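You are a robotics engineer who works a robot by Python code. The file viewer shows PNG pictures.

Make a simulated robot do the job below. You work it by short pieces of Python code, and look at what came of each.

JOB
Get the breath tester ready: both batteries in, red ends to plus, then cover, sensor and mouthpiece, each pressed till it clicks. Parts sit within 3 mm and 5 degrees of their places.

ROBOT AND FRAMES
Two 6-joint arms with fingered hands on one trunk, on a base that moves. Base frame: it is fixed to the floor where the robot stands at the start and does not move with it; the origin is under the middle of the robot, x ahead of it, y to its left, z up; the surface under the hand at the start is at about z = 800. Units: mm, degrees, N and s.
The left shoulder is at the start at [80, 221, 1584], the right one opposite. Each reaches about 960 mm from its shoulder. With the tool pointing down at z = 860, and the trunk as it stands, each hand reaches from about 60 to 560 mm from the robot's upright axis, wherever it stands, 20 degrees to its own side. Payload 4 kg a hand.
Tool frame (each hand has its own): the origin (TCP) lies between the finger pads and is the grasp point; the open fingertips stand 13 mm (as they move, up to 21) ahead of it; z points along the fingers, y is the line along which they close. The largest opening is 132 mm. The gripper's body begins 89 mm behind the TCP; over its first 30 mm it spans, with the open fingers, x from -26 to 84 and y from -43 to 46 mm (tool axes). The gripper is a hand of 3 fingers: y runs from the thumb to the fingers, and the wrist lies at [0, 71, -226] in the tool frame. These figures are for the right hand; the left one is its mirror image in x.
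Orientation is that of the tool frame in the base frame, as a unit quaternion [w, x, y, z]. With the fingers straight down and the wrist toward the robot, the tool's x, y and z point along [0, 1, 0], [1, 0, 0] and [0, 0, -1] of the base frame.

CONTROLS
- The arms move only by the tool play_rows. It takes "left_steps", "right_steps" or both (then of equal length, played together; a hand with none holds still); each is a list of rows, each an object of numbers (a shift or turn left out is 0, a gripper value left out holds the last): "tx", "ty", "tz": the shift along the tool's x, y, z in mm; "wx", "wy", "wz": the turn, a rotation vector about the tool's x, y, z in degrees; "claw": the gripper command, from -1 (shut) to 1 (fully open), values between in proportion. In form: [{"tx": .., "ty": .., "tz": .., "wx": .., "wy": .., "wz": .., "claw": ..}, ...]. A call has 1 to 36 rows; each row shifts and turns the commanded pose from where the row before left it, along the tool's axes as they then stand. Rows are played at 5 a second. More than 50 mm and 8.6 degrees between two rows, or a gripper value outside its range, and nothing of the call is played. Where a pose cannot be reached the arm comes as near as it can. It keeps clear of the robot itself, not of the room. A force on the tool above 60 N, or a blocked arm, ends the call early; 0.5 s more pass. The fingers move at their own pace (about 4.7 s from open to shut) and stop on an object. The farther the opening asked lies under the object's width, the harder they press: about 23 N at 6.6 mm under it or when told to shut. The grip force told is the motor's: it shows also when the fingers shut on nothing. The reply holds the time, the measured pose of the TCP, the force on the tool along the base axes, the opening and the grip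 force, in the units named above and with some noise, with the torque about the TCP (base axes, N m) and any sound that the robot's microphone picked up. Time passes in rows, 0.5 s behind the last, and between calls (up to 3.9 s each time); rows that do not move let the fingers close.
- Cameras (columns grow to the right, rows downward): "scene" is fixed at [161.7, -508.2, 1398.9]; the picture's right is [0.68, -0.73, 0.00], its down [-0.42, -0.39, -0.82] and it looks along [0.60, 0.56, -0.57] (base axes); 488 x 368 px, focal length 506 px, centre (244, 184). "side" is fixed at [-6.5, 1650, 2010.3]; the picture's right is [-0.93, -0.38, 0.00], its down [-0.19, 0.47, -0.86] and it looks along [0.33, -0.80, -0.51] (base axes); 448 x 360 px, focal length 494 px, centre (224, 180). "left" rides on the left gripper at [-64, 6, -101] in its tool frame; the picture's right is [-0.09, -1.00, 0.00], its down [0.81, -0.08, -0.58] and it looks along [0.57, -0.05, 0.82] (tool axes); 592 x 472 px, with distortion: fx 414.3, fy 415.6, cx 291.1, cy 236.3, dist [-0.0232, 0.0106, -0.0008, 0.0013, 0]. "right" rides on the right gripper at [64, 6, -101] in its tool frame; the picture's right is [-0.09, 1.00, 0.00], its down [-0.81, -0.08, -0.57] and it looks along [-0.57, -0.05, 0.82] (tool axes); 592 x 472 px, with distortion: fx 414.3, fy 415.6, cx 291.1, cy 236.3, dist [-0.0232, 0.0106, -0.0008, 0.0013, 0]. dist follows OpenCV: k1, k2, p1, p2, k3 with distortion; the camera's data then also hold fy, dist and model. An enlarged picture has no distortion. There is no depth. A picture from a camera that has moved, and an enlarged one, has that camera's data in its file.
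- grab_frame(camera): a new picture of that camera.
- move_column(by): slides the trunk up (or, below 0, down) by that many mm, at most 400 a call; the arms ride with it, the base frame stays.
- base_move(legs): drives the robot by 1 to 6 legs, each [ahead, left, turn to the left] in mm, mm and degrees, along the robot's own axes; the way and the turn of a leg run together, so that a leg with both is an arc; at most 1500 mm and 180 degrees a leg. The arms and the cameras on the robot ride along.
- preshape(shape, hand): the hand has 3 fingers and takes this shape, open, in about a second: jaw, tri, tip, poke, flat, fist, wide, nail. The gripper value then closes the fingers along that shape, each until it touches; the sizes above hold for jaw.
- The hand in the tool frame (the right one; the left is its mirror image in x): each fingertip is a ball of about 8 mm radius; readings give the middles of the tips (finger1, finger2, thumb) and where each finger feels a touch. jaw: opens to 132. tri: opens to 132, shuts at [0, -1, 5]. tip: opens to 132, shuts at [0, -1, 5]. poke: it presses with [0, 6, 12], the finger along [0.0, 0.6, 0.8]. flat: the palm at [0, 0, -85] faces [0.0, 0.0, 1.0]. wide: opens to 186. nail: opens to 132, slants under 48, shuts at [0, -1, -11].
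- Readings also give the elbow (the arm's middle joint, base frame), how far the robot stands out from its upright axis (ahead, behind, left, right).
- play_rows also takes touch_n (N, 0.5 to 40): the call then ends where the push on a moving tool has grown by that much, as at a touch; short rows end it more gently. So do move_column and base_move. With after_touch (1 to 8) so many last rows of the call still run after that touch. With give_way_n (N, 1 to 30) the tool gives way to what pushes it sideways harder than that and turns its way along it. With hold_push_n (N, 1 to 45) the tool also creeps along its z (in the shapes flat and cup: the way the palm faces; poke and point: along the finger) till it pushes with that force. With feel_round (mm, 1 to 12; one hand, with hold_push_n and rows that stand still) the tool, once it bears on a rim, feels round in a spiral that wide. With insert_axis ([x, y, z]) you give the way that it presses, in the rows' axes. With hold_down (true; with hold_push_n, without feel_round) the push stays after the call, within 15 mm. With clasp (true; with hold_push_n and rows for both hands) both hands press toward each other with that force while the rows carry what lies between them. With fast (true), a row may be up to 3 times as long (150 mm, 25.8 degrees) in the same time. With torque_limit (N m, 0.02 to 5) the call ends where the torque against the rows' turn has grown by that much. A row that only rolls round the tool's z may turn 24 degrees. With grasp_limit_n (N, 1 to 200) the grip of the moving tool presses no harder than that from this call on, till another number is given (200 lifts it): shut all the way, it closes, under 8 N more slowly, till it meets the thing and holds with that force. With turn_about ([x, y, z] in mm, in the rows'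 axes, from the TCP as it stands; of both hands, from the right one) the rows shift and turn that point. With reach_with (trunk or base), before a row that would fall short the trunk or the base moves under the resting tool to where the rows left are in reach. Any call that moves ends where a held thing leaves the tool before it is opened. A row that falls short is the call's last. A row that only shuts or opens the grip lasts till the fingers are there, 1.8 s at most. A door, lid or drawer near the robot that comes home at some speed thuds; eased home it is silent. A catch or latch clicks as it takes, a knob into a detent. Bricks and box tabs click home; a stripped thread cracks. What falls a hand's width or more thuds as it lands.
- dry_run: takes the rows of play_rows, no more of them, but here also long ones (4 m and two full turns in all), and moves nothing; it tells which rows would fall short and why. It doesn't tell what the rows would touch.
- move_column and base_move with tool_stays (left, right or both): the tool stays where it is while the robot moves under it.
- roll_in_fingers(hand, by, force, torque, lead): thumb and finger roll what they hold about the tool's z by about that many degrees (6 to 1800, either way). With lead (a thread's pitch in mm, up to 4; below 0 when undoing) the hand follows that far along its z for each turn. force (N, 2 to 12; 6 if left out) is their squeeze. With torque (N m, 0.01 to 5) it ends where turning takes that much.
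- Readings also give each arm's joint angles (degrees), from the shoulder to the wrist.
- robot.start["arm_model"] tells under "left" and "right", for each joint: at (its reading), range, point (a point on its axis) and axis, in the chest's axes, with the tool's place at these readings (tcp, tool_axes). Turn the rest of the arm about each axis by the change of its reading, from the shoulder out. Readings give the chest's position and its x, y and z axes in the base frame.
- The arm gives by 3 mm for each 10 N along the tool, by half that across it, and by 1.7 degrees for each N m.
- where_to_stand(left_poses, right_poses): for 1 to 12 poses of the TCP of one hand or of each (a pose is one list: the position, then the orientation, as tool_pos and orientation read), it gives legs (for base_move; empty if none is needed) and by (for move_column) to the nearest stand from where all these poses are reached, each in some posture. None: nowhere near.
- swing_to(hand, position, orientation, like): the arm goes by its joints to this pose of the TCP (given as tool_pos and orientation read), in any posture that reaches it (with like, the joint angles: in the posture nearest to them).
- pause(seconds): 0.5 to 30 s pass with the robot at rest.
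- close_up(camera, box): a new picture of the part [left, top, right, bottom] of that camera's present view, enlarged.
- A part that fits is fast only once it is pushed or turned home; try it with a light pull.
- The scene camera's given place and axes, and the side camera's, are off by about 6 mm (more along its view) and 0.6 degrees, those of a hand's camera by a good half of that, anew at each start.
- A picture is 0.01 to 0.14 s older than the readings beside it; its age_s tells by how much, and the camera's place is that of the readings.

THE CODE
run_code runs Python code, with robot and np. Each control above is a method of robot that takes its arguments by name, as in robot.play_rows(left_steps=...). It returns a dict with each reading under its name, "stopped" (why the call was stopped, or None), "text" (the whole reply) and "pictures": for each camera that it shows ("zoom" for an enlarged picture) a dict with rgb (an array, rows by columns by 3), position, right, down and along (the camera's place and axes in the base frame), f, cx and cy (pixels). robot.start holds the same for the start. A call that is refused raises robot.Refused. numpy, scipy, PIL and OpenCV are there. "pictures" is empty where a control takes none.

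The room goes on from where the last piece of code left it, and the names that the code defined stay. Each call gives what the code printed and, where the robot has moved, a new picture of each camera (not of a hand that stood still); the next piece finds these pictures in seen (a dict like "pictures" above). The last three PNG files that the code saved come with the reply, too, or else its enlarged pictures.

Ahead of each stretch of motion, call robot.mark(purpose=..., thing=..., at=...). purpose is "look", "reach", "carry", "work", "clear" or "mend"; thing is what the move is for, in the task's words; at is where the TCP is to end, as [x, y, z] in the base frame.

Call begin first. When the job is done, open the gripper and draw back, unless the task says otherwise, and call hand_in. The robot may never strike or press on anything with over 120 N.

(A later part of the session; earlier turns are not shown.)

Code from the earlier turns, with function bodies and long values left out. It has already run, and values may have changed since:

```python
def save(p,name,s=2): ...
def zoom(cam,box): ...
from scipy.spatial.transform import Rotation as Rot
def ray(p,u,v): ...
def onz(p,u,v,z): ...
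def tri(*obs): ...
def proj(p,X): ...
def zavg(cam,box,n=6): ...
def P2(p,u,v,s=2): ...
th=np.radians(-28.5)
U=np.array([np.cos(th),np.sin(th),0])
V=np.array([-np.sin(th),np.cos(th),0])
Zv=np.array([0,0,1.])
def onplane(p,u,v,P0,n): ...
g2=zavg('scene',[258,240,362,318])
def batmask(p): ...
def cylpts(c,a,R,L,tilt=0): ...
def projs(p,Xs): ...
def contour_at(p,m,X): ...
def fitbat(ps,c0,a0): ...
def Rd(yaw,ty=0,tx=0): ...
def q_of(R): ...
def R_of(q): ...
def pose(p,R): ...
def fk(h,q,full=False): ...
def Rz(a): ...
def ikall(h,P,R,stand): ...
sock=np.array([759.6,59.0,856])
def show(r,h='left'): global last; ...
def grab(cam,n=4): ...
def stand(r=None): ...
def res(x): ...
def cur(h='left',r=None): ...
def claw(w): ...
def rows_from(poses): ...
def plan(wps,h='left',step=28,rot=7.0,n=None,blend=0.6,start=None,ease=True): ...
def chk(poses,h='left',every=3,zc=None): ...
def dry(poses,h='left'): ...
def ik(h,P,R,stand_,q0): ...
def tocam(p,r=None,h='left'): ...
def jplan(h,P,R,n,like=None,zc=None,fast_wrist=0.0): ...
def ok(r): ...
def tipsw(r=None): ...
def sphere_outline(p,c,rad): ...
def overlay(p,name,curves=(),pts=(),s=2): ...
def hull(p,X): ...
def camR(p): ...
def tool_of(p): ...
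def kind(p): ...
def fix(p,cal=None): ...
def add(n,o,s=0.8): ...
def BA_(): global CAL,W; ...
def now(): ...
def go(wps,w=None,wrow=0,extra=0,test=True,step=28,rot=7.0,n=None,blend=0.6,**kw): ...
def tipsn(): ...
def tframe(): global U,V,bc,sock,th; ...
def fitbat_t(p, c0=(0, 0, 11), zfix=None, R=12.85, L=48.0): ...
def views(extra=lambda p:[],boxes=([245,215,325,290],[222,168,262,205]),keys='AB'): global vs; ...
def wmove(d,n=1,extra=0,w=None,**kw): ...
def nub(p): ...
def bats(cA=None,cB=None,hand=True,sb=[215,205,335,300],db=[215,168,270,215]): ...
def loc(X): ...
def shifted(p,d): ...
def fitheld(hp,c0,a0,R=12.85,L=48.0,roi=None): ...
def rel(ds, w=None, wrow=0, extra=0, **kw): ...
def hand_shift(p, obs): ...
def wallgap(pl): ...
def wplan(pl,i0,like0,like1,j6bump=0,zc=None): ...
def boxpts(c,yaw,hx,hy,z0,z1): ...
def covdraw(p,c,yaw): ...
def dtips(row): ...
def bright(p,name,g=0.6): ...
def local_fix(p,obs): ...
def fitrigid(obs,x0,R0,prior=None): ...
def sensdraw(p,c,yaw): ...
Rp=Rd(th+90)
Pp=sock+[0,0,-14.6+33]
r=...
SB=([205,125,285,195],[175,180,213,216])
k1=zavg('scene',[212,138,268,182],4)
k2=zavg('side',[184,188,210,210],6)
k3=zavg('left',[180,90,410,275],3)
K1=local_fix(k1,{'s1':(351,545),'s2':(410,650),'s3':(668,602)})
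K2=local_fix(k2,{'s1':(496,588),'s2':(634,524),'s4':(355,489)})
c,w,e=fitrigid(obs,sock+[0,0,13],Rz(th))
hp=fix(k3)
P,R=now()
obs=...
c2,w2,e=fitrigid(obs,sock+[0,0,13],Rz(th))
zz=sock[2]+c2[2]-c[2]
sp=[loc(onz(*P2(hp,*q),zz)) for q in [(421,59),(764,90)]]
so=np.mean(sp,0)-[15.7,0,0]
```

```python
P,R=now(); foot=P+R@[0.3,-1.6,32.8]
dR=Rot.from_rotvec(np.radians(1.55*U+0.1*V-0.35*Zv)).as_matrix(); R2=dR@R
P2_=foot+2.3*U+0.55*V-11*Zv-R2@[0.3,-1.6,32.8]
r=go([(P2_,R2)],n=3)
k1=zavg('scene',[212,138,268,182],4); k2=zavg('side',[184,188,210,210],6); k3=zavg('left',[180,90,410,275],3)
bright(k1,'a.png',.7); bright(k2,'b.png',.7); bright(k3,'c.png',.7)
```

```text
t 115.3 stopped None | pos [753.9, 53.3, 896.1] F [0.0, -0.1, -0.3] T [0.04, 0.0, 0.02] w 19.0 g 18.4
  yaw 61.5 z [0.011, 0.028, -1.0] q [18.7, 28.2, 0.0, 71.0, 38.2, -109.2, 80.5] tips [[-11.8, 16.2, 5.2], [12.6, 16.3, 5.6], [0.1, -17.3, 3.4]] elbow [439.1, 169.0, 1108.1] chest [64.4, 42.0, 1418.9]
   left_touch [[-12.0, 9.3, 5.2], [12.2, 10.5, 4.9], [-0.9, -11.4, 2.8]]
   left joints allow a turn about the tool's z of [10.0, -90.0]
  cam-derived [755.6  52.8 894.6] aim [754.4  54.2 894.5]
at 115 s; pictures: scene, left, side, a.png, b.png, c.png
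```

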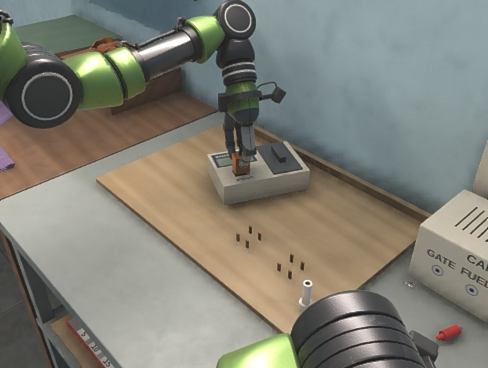

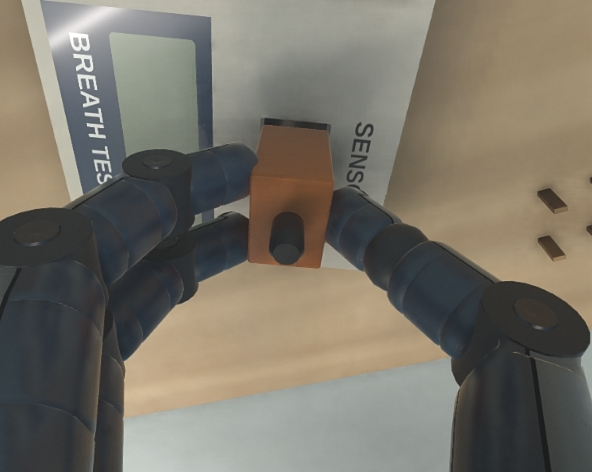

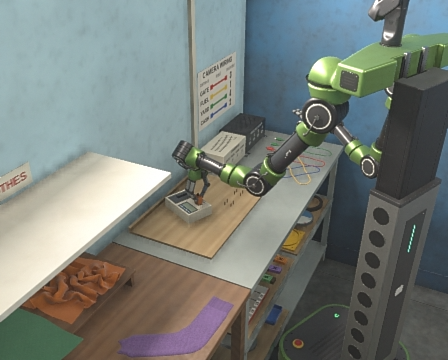

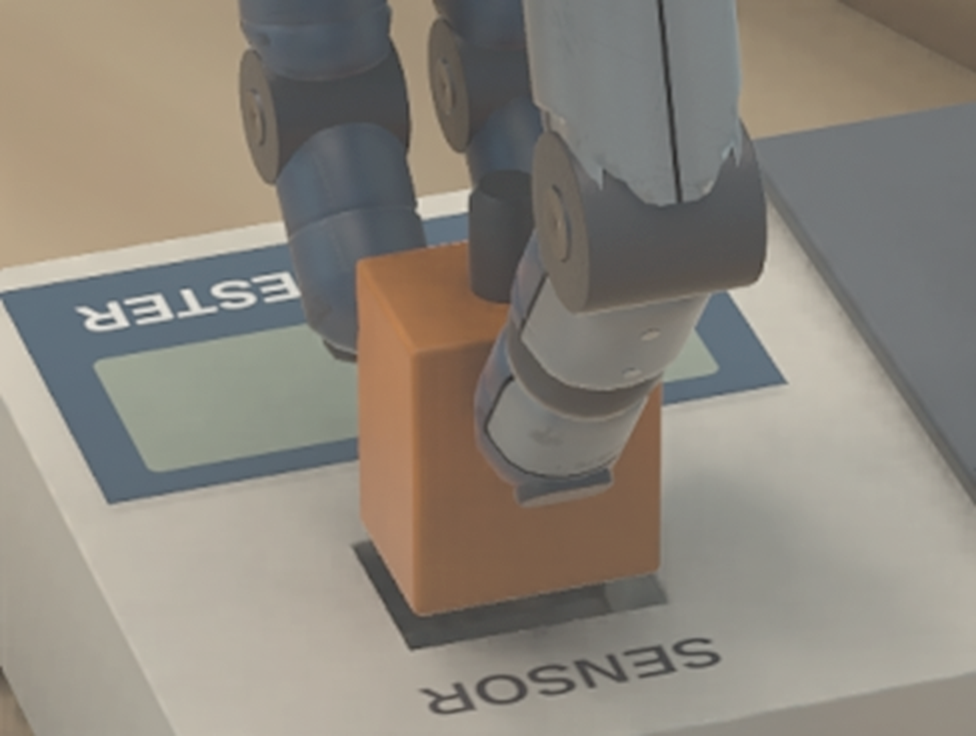

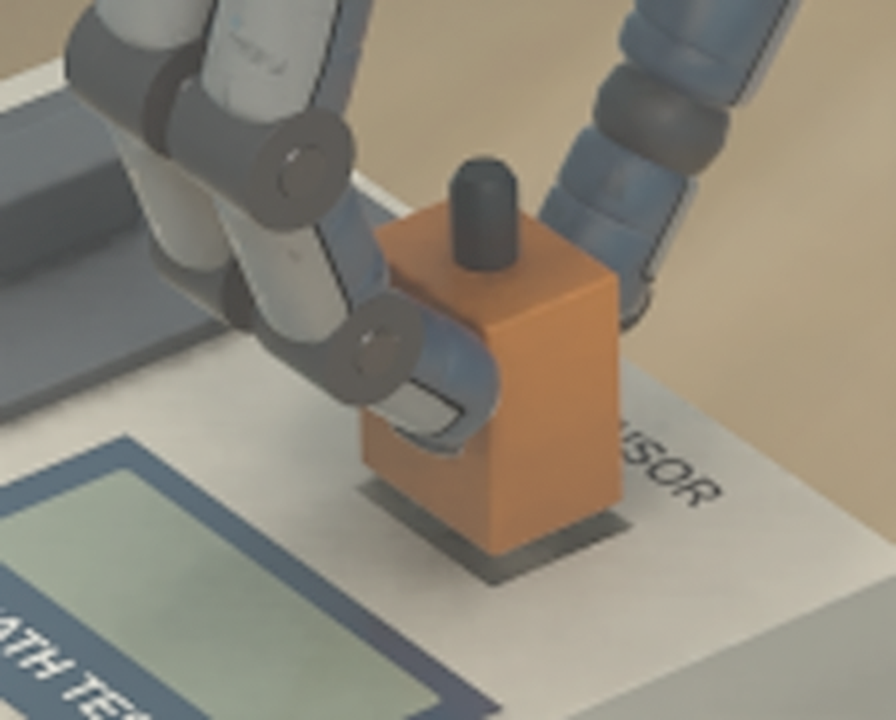

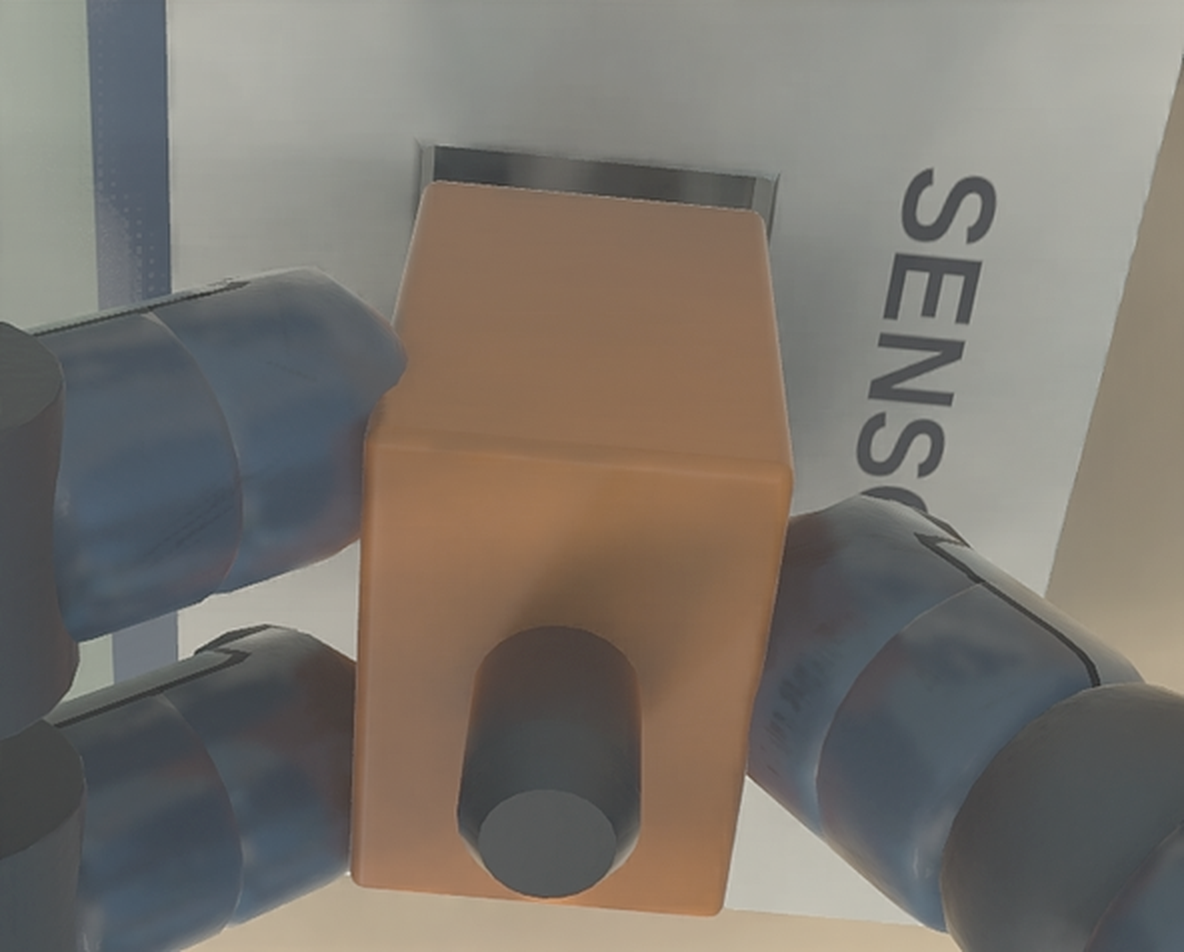

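```python
robot.mark(purpose='work',thing='sensor',at=Pp.tolist())
r=rel([-2*Zv]*11,touch_n=5)
k1=zavg('scene',[212,138,268,182],4); k2=zavg('side',[184,188,210,210],6); k3=zavg('left',[180,90,410,275],3)
bright(k1,'a.png',.7); bright(k2,'b.png',.7); bright(k3,'c.png',.7)
```

```text
t 117.2 stopped stopped in row 7 (left hand): the force on the tool changed by as much as was asked; the commanded pose now lies on the row's line, as far along as the tool got | pos [754.0, 54.2, 886.2] F [-1.2, -0.8, -2.2] T [-0.04, 0.01, -0.01] w 18.8 g 18.0
  yaw 61.4 z [0.007, 0.027, -1.0] q [18.8, 28.2, 0.0, 69.3, 38.0, -108.0, 79.4] tips [[-11.8, 16.2, 5.2], [12.6, 16.3, 5.6], [0.1, -17.3, 3.4]] elbow [439.1, 169.0, 1108.1] chest [64.8, 41.9, 1418.7]
   left_touch [[-12.2, 9.7, 4.6], [11.2, 10.1, 4.6], [-0.2, -11.8, 3.3]]
   left joints allow a turn about the tool's z of [10.0, -90.0]
   stopped in row 7 (left hand) the force on the tool changed by as much as was asked; the commanded pose now lies on the row's line, as far along as the tool got
at 117 s; pictures: scene, left, side, a.png, b.png, c.png
```

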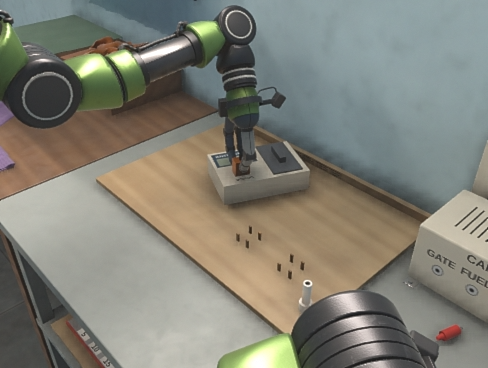

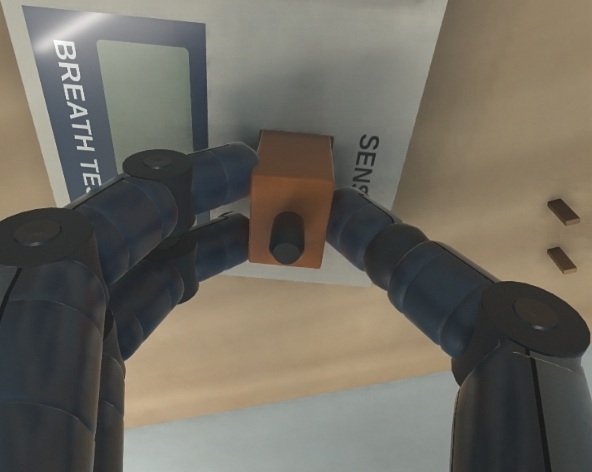

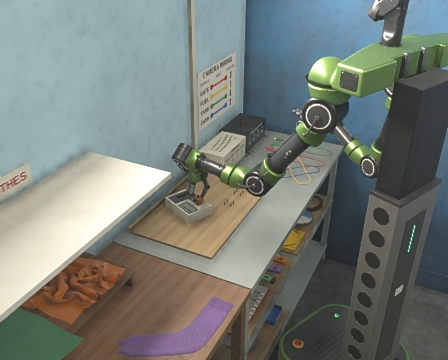

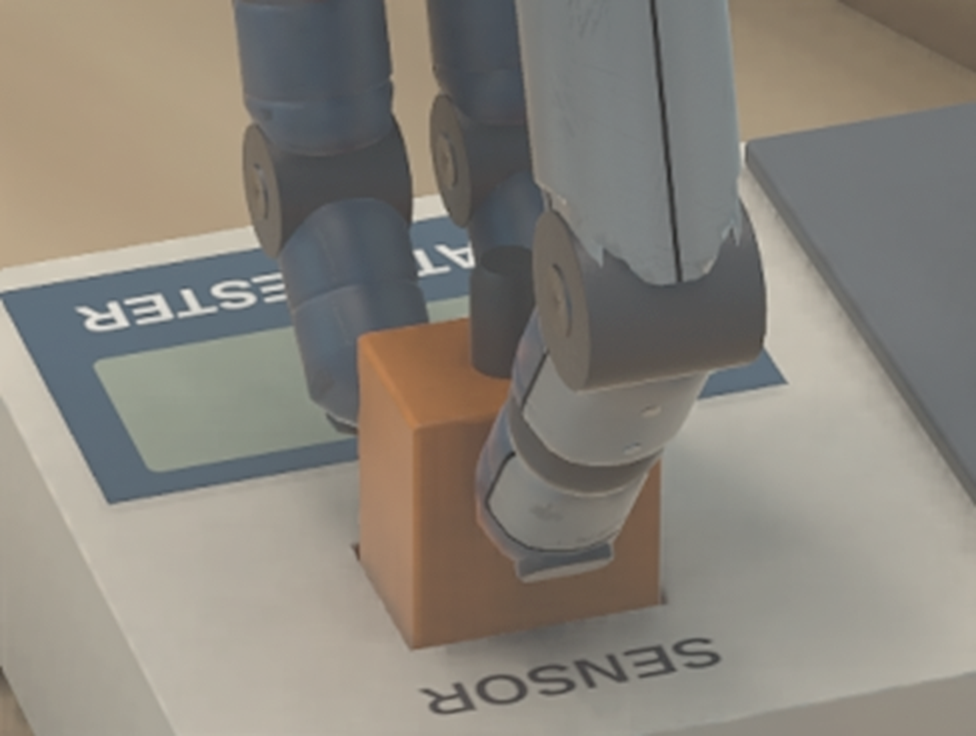

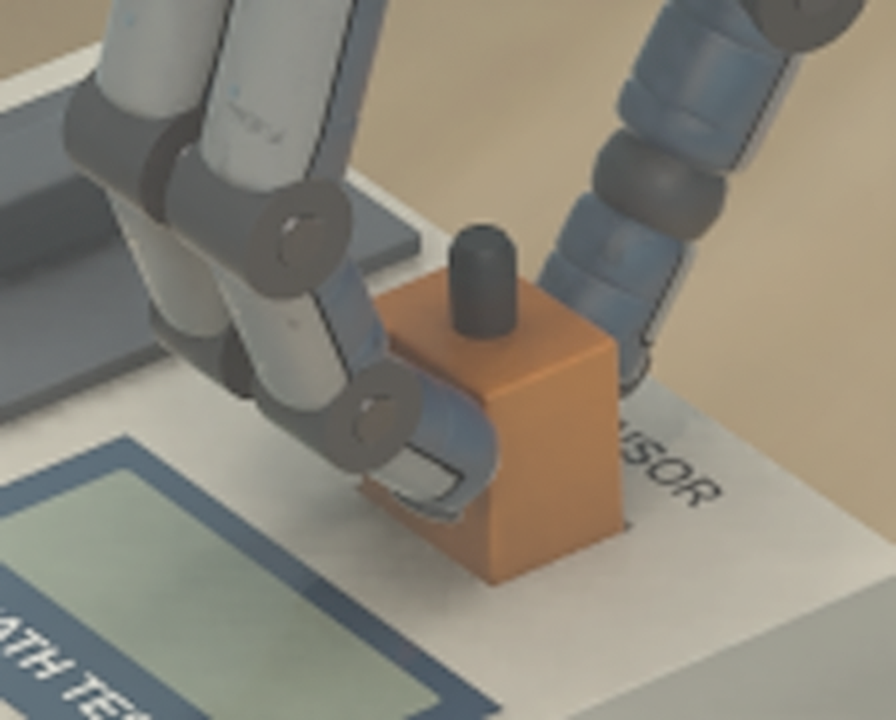

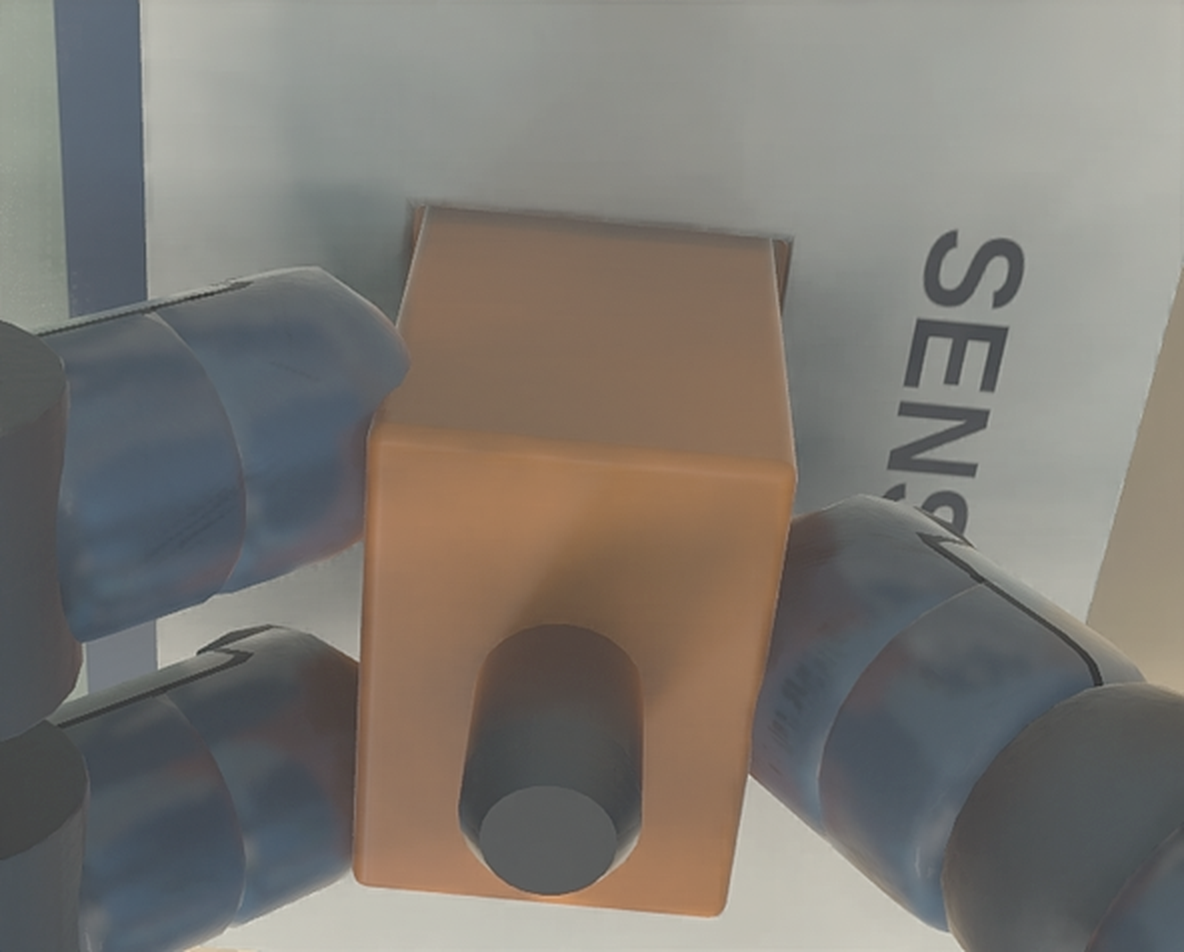

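```python
r=rel([-2*Zv]*7,touch_n=18,grasp_limit_n=25)
k1=zavg('scene',[212,138,268,182],4); k2=zavg('side',[184,188,210,210],6); k3=zavg('left',[180,90,410,275],3)
bright(k1,'a.png',.7); bright(k2,'b.png',.7); bright(k3,'c.png',.7)
```

```text
t 119.0 stopped None | pos [755.0, 53.9, 880.1] F [-3.0, 0.1, 15.7] T [0.0, 0.08, 0.02] w 19.2 g 23.4
  yaw 61.4 z [0.013, 0.028, -1.0] q [18.8, 28.5, 0.0, 67.7, 37.7, -106.8, 78.5] tips [[-11.3, 14.7, 4.8], [11.7, 14.6, 5.3], [0.5, -17.2, 3.1]] elbow [444.0, 165.1, 1109.0] chest [61.2, 40.8, 1419.4]
   left_touch [[-12.1, 10.1, 5.2], [10.4, 9.8, 4.8], [-0.8, -11.7, 2.8]]
   left joints allow a turn about the tool's z of [20.0, -90.0]
at 119 s; pictures: scene, left, side, a.png, b.png, c.png
```

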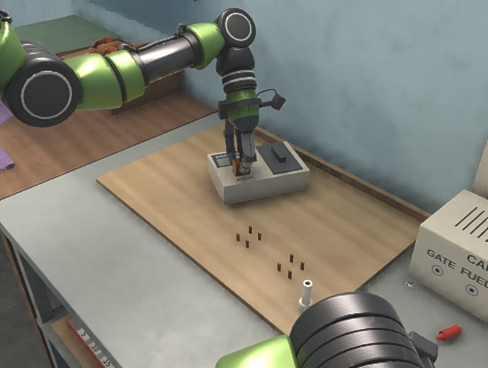

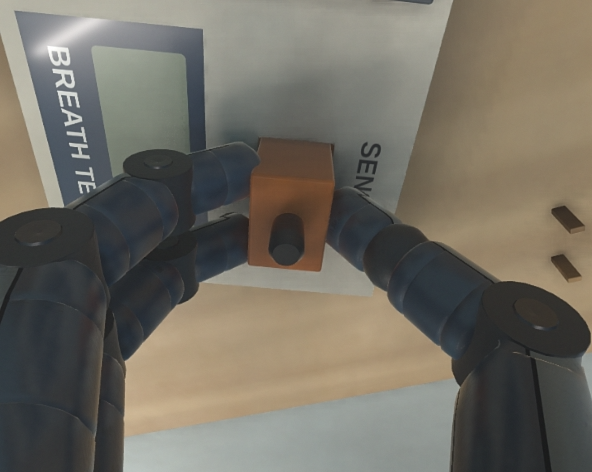

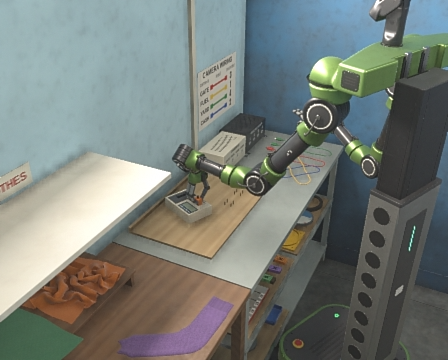

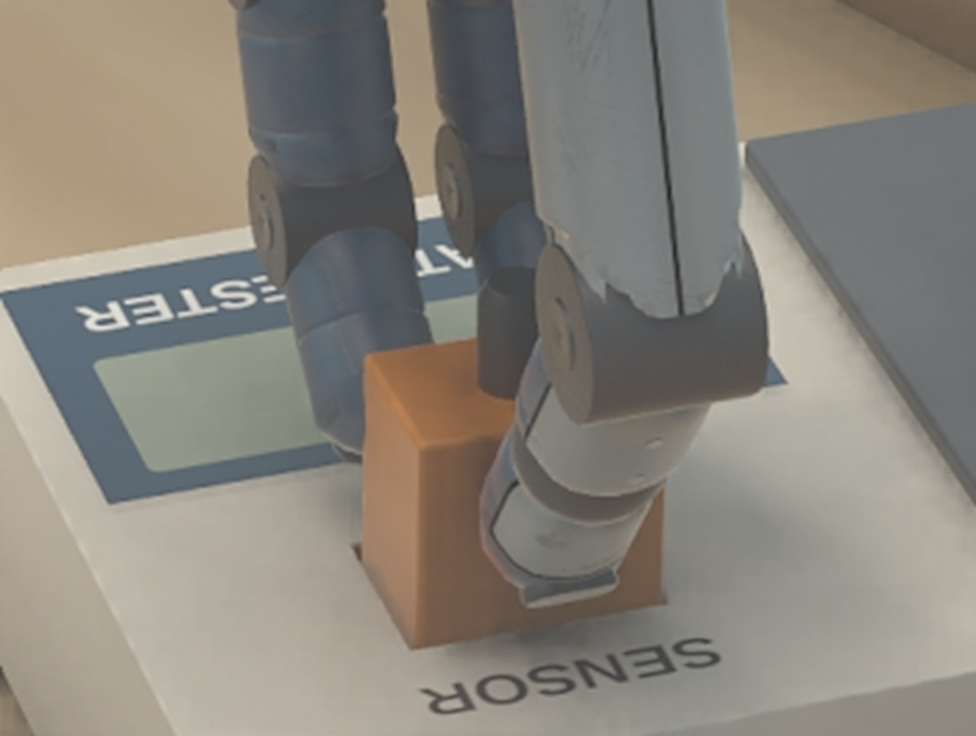

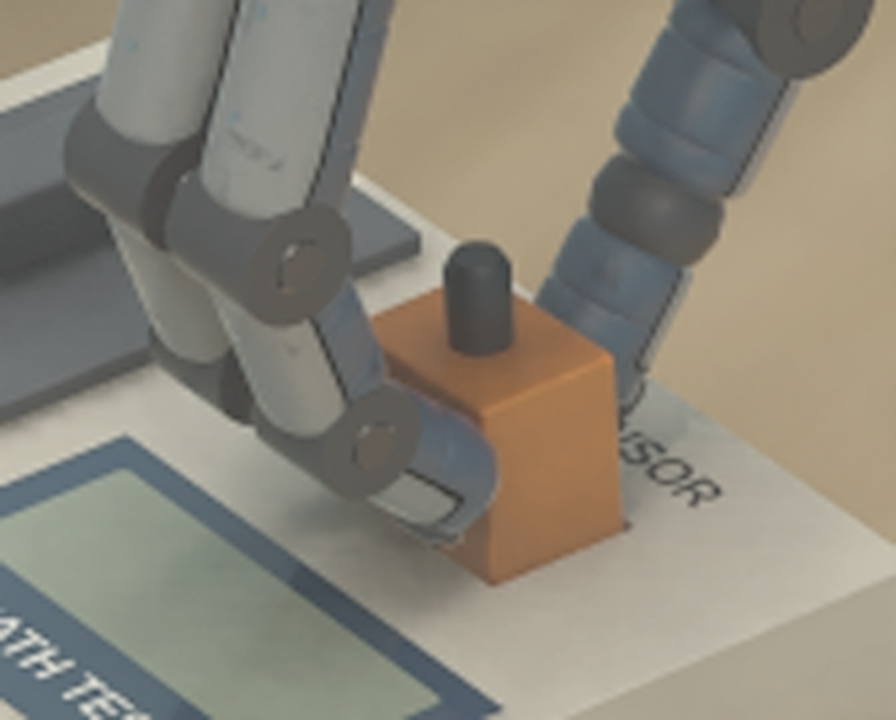

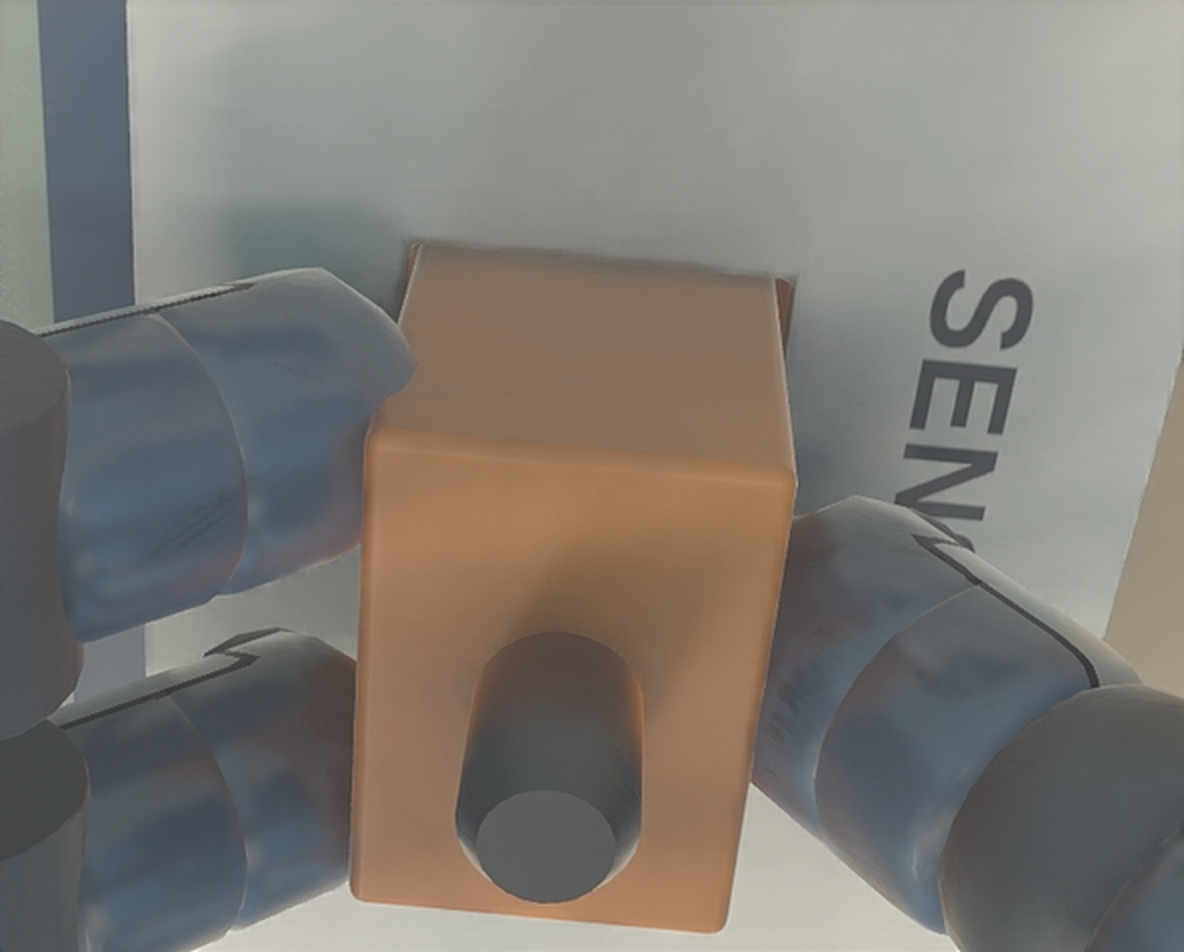

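```python
r=rel([np.array([-0.45,0.1,-1.6])]*5,touch_n=14)
k1=zavg('scene',[212,138,268,182],4); k2=zavg('side',[184,188,210,210],6); k3=zavg('left',[180,90,410,275],3)
bright(k1,'a.png',.7); bright(k2,'b.png',.7); bright(k3,'c.png',.7)
```

```text
t 120.3 stopped None | pos [753.6, 53.7, 876.4] F [-0.9, 0.4, 22.2] T [0.07, 0.03, 0.01] w 19.8 g 22.8
  yaw 61.5 z [0.017, 0.027, -0.999] q [18.7, 28.2, 0.0, 67.4, 37.5, -106.0, 78.0] tips [[-11.6, 16.1, 4.8], [11.6, 16.0, 5.7], [0.5, -17.2, 3.1]] elbow [445.1, 165.2, 1109.4] chest [61.0, 41.6, 1420.8]
   left_touch [[-11.9, 10.9, 5.2], [11.4, 11.3, 4.0], [0.0, -10.8, 3.2]]
   left joints allow a turn about the tool's z of [20.0, -90.0]
   heard snap
at 120 s; pictures: scene, left, side, a.png, b.png, c.png
```

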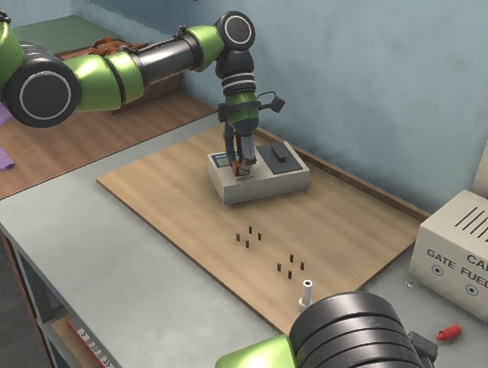

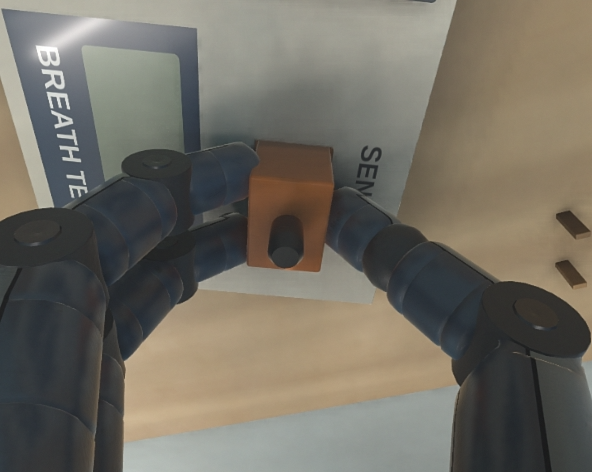

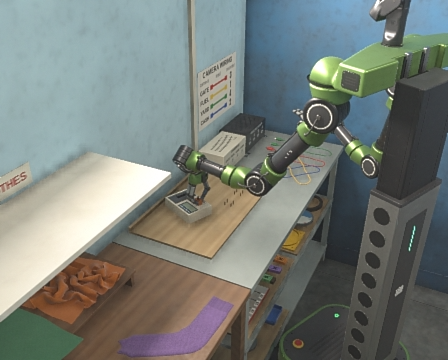

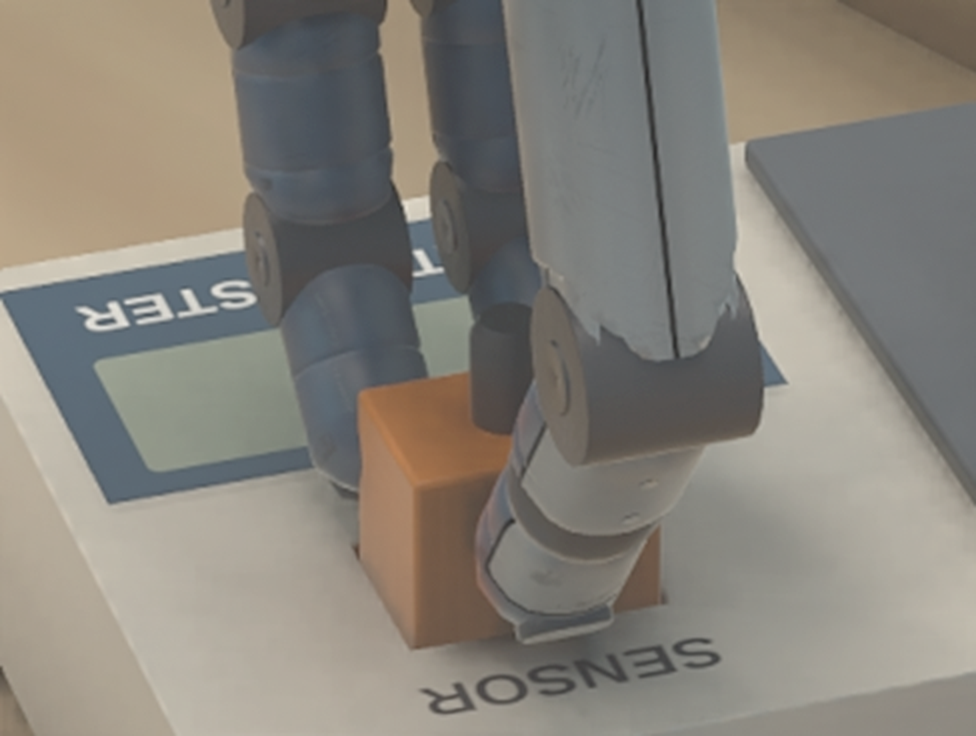

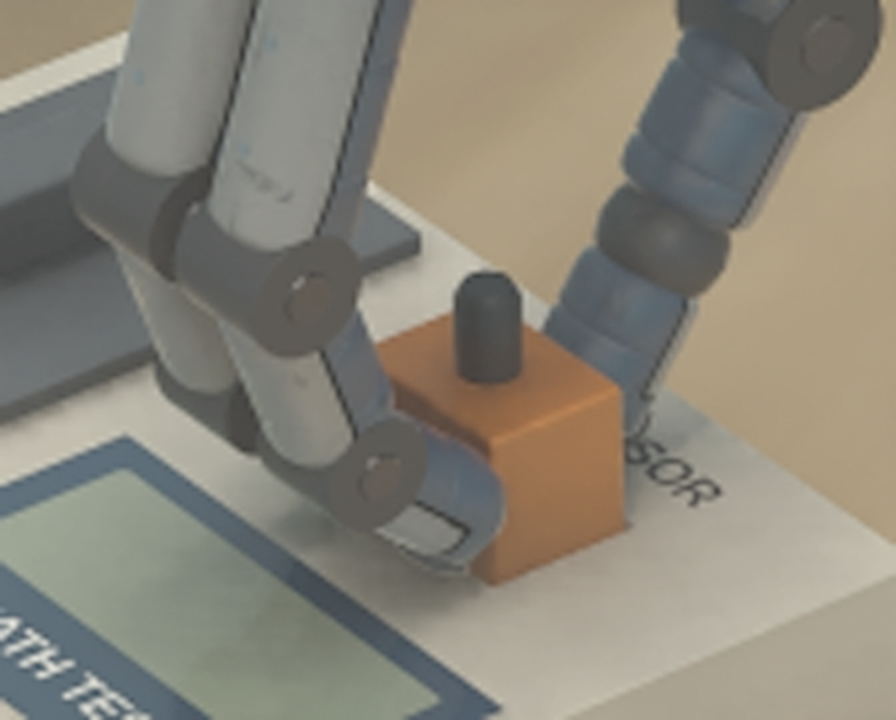

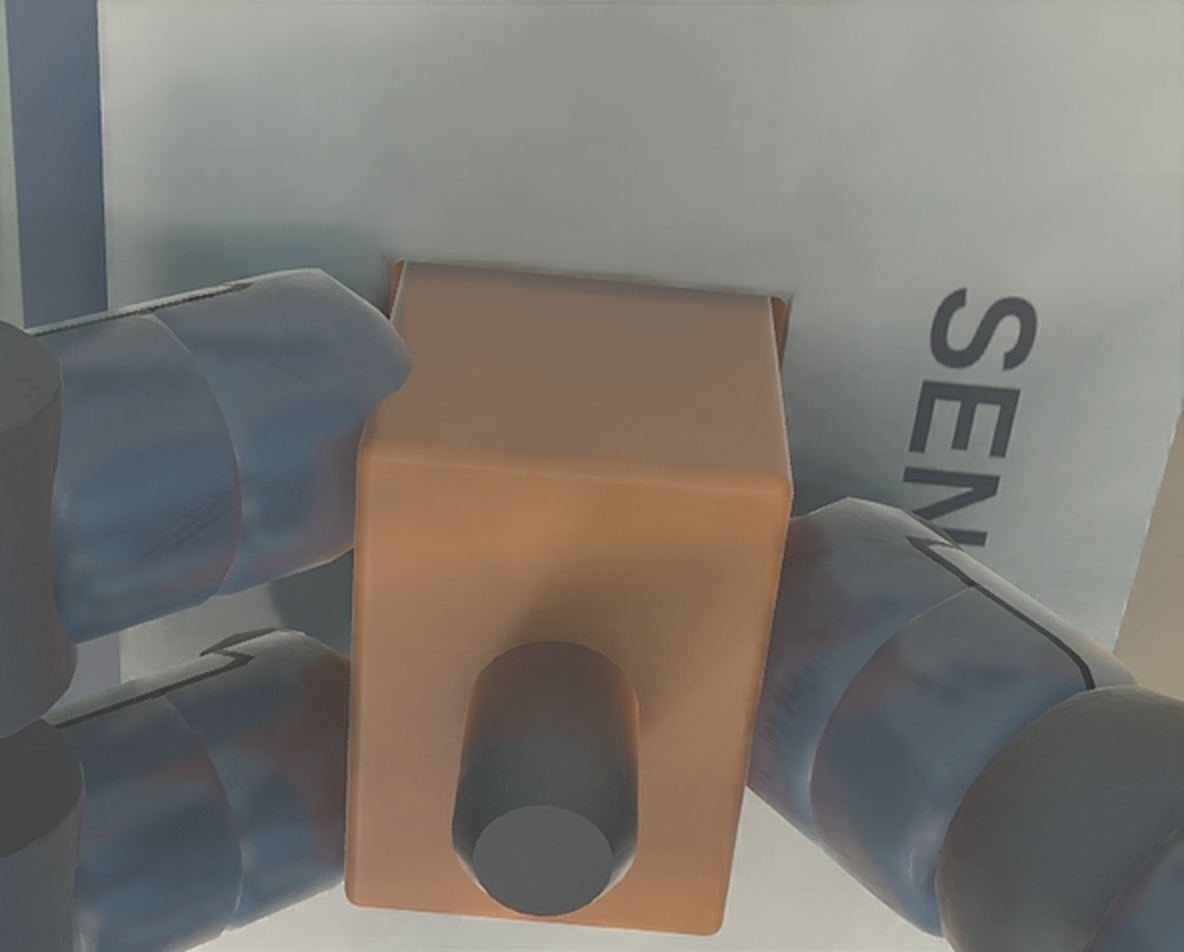

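```python
r=rel([np.array([0.4,-0.1,3.3])]*4,extra=2)
k1=zavg('scene',[212,138,268,182],4); bright(k1,'a.png',.7)
Fg2=fix(g2); Mt=W['mouth']; nn=Mt-Fg2['position']; nn[2]=0
for nm,(p1,p2) in {'top':((424,408),(510,410)),'hole':((441,408),(494,409)),'collar top':((385,580),(512,586)),'collar bottom':((381,648),(506,654))}.items():
    a1,a2=[onplane(*P2(Fg2,*q),Mt,nn) for q in(p1,p2)]; print(nm,np.linalg.norm(a1-a2),(a1+a2)/2)
```

```text
t 121.5 stopped None | pos [753.3, 52.4, 877.3] F [-0.3, 0.5, -0.2] T [0.01, -0.02, 0.03] w 19.7 g 23.5
  yaw 61.5 z [0.011, 0.028, -1.0] q [18.7, 28.0, 0.0, 68.3, 37.6, -106.8, 78.7] tips [[-11.6, 16.1, 4.8], [11.6, 16.0, 5.7], [0.5, -17.2, 3.1]] elbow [440.9, 165.8, 1105.7] chest [63.8, 41.7, 1420.6]
   left_mean force [-0.42, 0.52, 0.9]
   left_touch [[-11.6, 10.9, 5.4], [11.1, 10.9, 4.1], [0.0, -10.6, 3.2]]
   right_mean force [-0.15, 0.04, 0.08]
   left joints allow a turn about the tool's z of [10.0, -90.0]
top 13.23104974297333 [ 600.4 -223.9  867. ]
hole 8.15663568170832 [ 600.4 -224.   867.2]
collar top 20.12038632177422 [ 600.3 -223.7  828.1]
collar bottom 20.046628479919352 [ 600.4 -223.9  812.3]
at 122 s; pictures: scene, side, a.png
```

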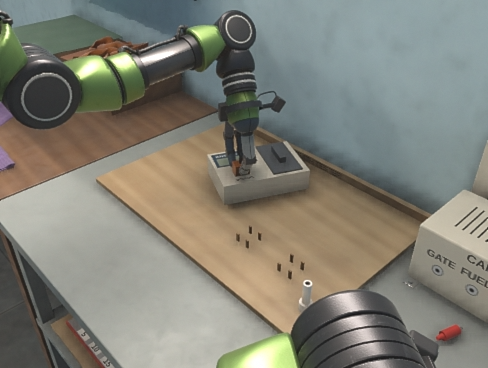

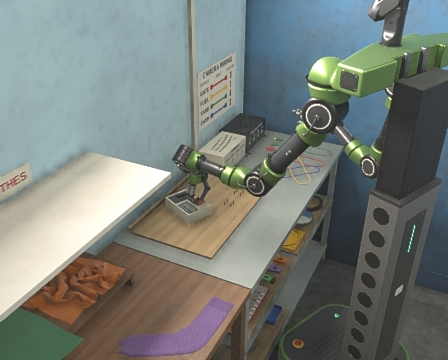

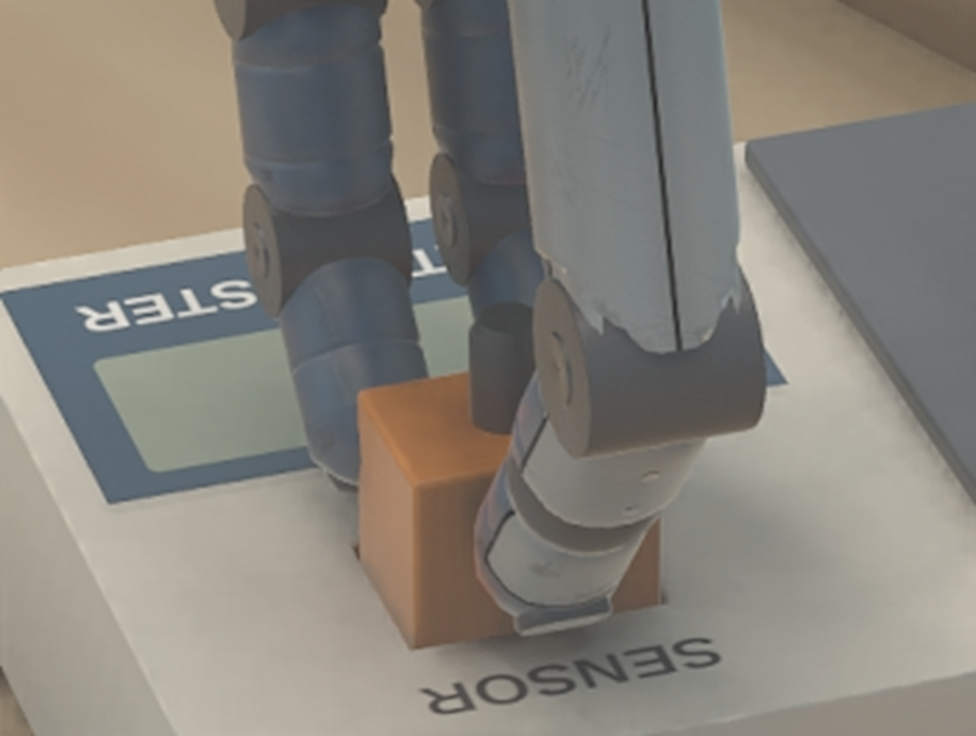

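```python
r=rel([[0.2,0,2.6]],extra=2)
held=r['left_mean force'][2]<-2; print('holds',held)
if held:
    robot.mark(purpose='clear',thing='sensor',at=(now()[0]+[0,0,40]).tolist())
    r=rel([[0,0,-1.0],[0,0,0]],w=34)
    M0=np.array([600.4,-223.9,812.4]); Rg=Rd(100); Pg=M0+[0,0,16]-2.3*Rg[:,1]
    robot.mark(purpose='reach',thing='mouthpiece',at=Pg.tolist())
    P,R=now()
    wps=[(P+[0,0,22],R),(P+[0,0,42],Rd(66,0,-3)),([690,-70,918],Rd(88)),(Pg+[4,8,82],Rg),(Pg+[0,0,62],Rg)]
    r=go(wps,step=28,blend=0.5)
    def ring(c,rad): t=np.linspace(0,2*np.pi,48); return c+rad*np.c_[np.cos(t),np.sin(t),0*t]
    def mdraw(p,c): return [projs(p,ring(c+[0,0,z],rad)) for z,rad in((0,10),(16,10),(54.7,6.6))]
    views(lambda p:mdraw(p,M0)+sensdraw(p,sock+[0,0,20.4],th),boxes=([195,130,355,320],[175,150,275,220]),keys='ABt')
```

```text
t 122.2 stopped None | pos [753.3, 52.3, 877.7] F [-0.8, 1.8, -4.3] T [0.07, 0.03, 0.01] w 19.5 g 22.9
  yaw 61.4 z [0.007, 0.029, -1.0] q [18.6, 28.1, 0.0, 68.3, 37.6, -106.9, 78.9] tips [[-11.6, 16.1, 4.8], [11.6, 16.0, 5.7], [0.5, -17.2, 3.1]] elbow [440.9, 165.8, 1105.7] chest [64.3, 42.0, 1420.7]
   left_mean force [-0.32, 1.11, -4.13]
   left_touch [[-12.5, 11.8, 5.2], [11.0, 11.4, 4.4], [0.4, -10.5, 3.4]]
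   right_mean force [-0.6, -0.23, -0.11]
   left joints allow a turn about the tool's z of [10.0, -90.0]
holds True
t 123.2 stopped None | pos [752.9, 53.3, 878.0] F [0.7, 0.9, -0.1] T [0.01, -0.03, 0.0] w 31.6 g 0.0
  yaw 61.4 z [0.011, 0.028, -1.0] q [18.7, 28.2, 0.0, 68.3, 37.7, -107.0, 78.8] tips [[-12.1, 23.7, 5.6], [11.9, 23.3, 6.0], [0.2, -25.6, 4.6]] elbow [443.8, 166.8, 1110.3] chest [63.7, 41.6, 1420.8]
   left joints allow a turn about the tool's z of [10.0, -90.0]
t 127.4 stopped None | pos [596.9, -227.0, 889.7] F [-0.3, -0.1, -0.8] T [0.0, -0.06, -0.01] w 32.6 g 0.1
  yaw 99.9 z [0.004, -0.002, -1.0] q [-17.5, 18.4, 0.0, 84.7, 22.8, -69.7, 143.8] tips [[-12.2, 25.2, 5.7], [12.1, 25.7, 5.7], [0.4, -25.7, 3.9]] elbow [343.4, 90.8, 1075.0] chest [63.2, 40.4, 1420.6]
   left joints allow a turn about the tool's z of [90.0, -20.0]
  cam-derived [ 599.5 -225.6  888.9] aim [ 600.8 -226.2  890.4]
code20:10: RuntimeWarning: invalid value encountered in cast
  for c in curves: cv2.polylines(im,[np.round(((np.array(c)+.5)*s-.5)*16).astype(np.int32)],True,(0,255,0),1,cv2.LINE_AA,4)
Traceback (most recent call last):
  File "code77", line 14, in <module>
    views(lambda p:mdraw(p,M0)+sensdraw(p,sock+[0,0,20.4],th),boxes=([195,130,355,320],[175,150,275,220]),keys='ABt')
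    ~~~~~^^^^^^^^^^^^^^^^^^^^^^^^^^^^^^^^^^^^^^^^^^^^^^^^^^^^^^^^^^^^^^^^^^^^^^^^^^^^^^^^^^^^^^^^^^^^^^^^^^^^^^^^^^^^
  File "code28", line 10, in views
    overlay(p,nm+'.png',[sphere_outline(p,c,8) for c in tipsn()]+extra(p),[proj(p,x) for k,x in W.items() if k[0] in keys and k not in KNOWN])
    ~~~~~~~^^^^^^^^^^^^^^^^^^^^^^^^^^^^^^^^^^^^^^^^^^^^^^^^^^^^^^^^^^^^^^^^^^^^^^^^^^^^^^^^^^^^^^^^^^^^^^^^^^^^^^^^^^^^^^^^^^^^^^^^^^^^^^^^^^^
  File "code20", line 11, in overlay
    for c in pts: cv2.circle(im,tuple(int(v) for v in np.round((np.array(c)+.5)*s-.5)),2,(255,255,0),-1)
                  ~~~~~~~~~~^^^^^^^^^^^^^^^^^^^^^^^^^^^^^^^^^^^^^^^^^^^^^^^^^^^^^^^^^^^^^^^^^^^^^^^^^^^^
cv2.error: OpenCV(4.12.0) :-1: error: (-5:Bad argument) in function 'circle'
> Overload resolution failed:
>  - Can't parse 'center'. Sequence item with index 0 has a wrong type
>  - Can't parse 'center'. Sequence item with index 0 has a wrong type
at 127 s; pictures: scene, left, side, 845_zoom.png, 846_zoom.png, 847_zoom.png
```

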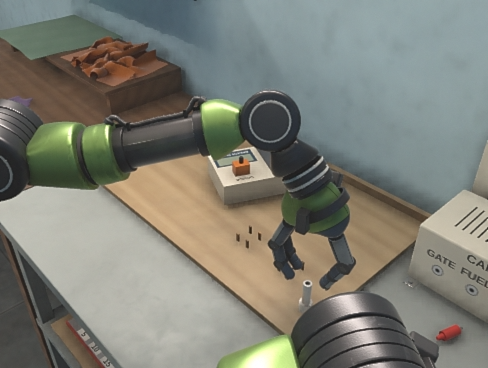

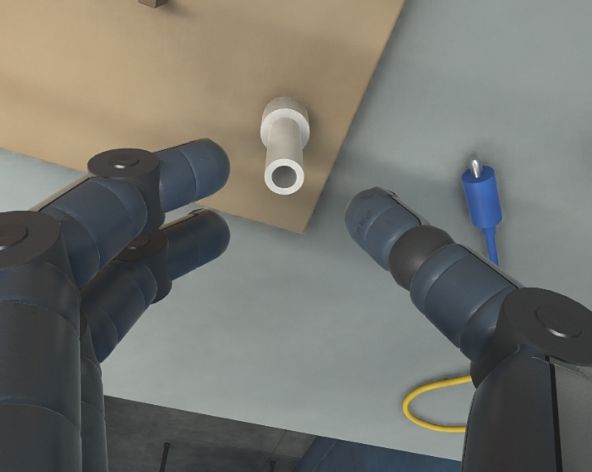

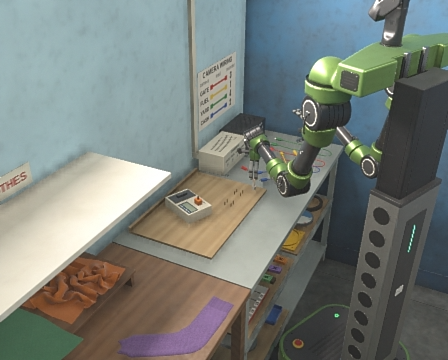

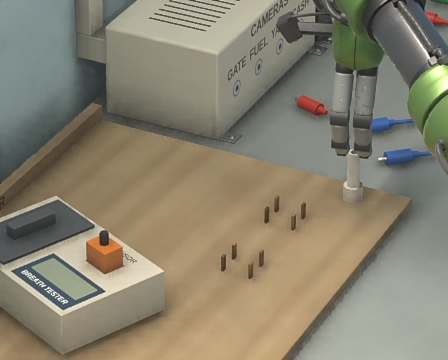

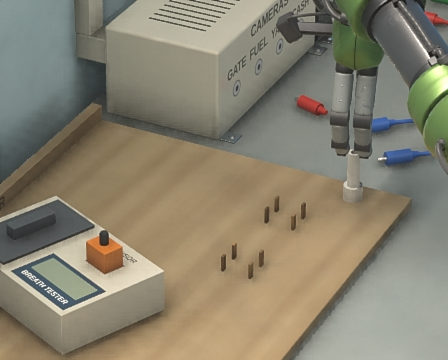

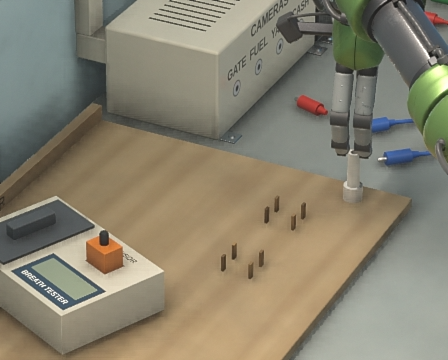

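```python
m1=zavg('left',[215,88,355,202],3); p=fix(m1); overlay(p,'a.png',mdraw(p,M0))
n1=zavg('scene',[212,138,268,182],4); n2=zavg('side',[184,188,210,210],6); bright(n1,'b.png',.7); bright(n2,'c.png',.7)
```

```text
at 127 s; pictures: a.png, b.png, c.png
```

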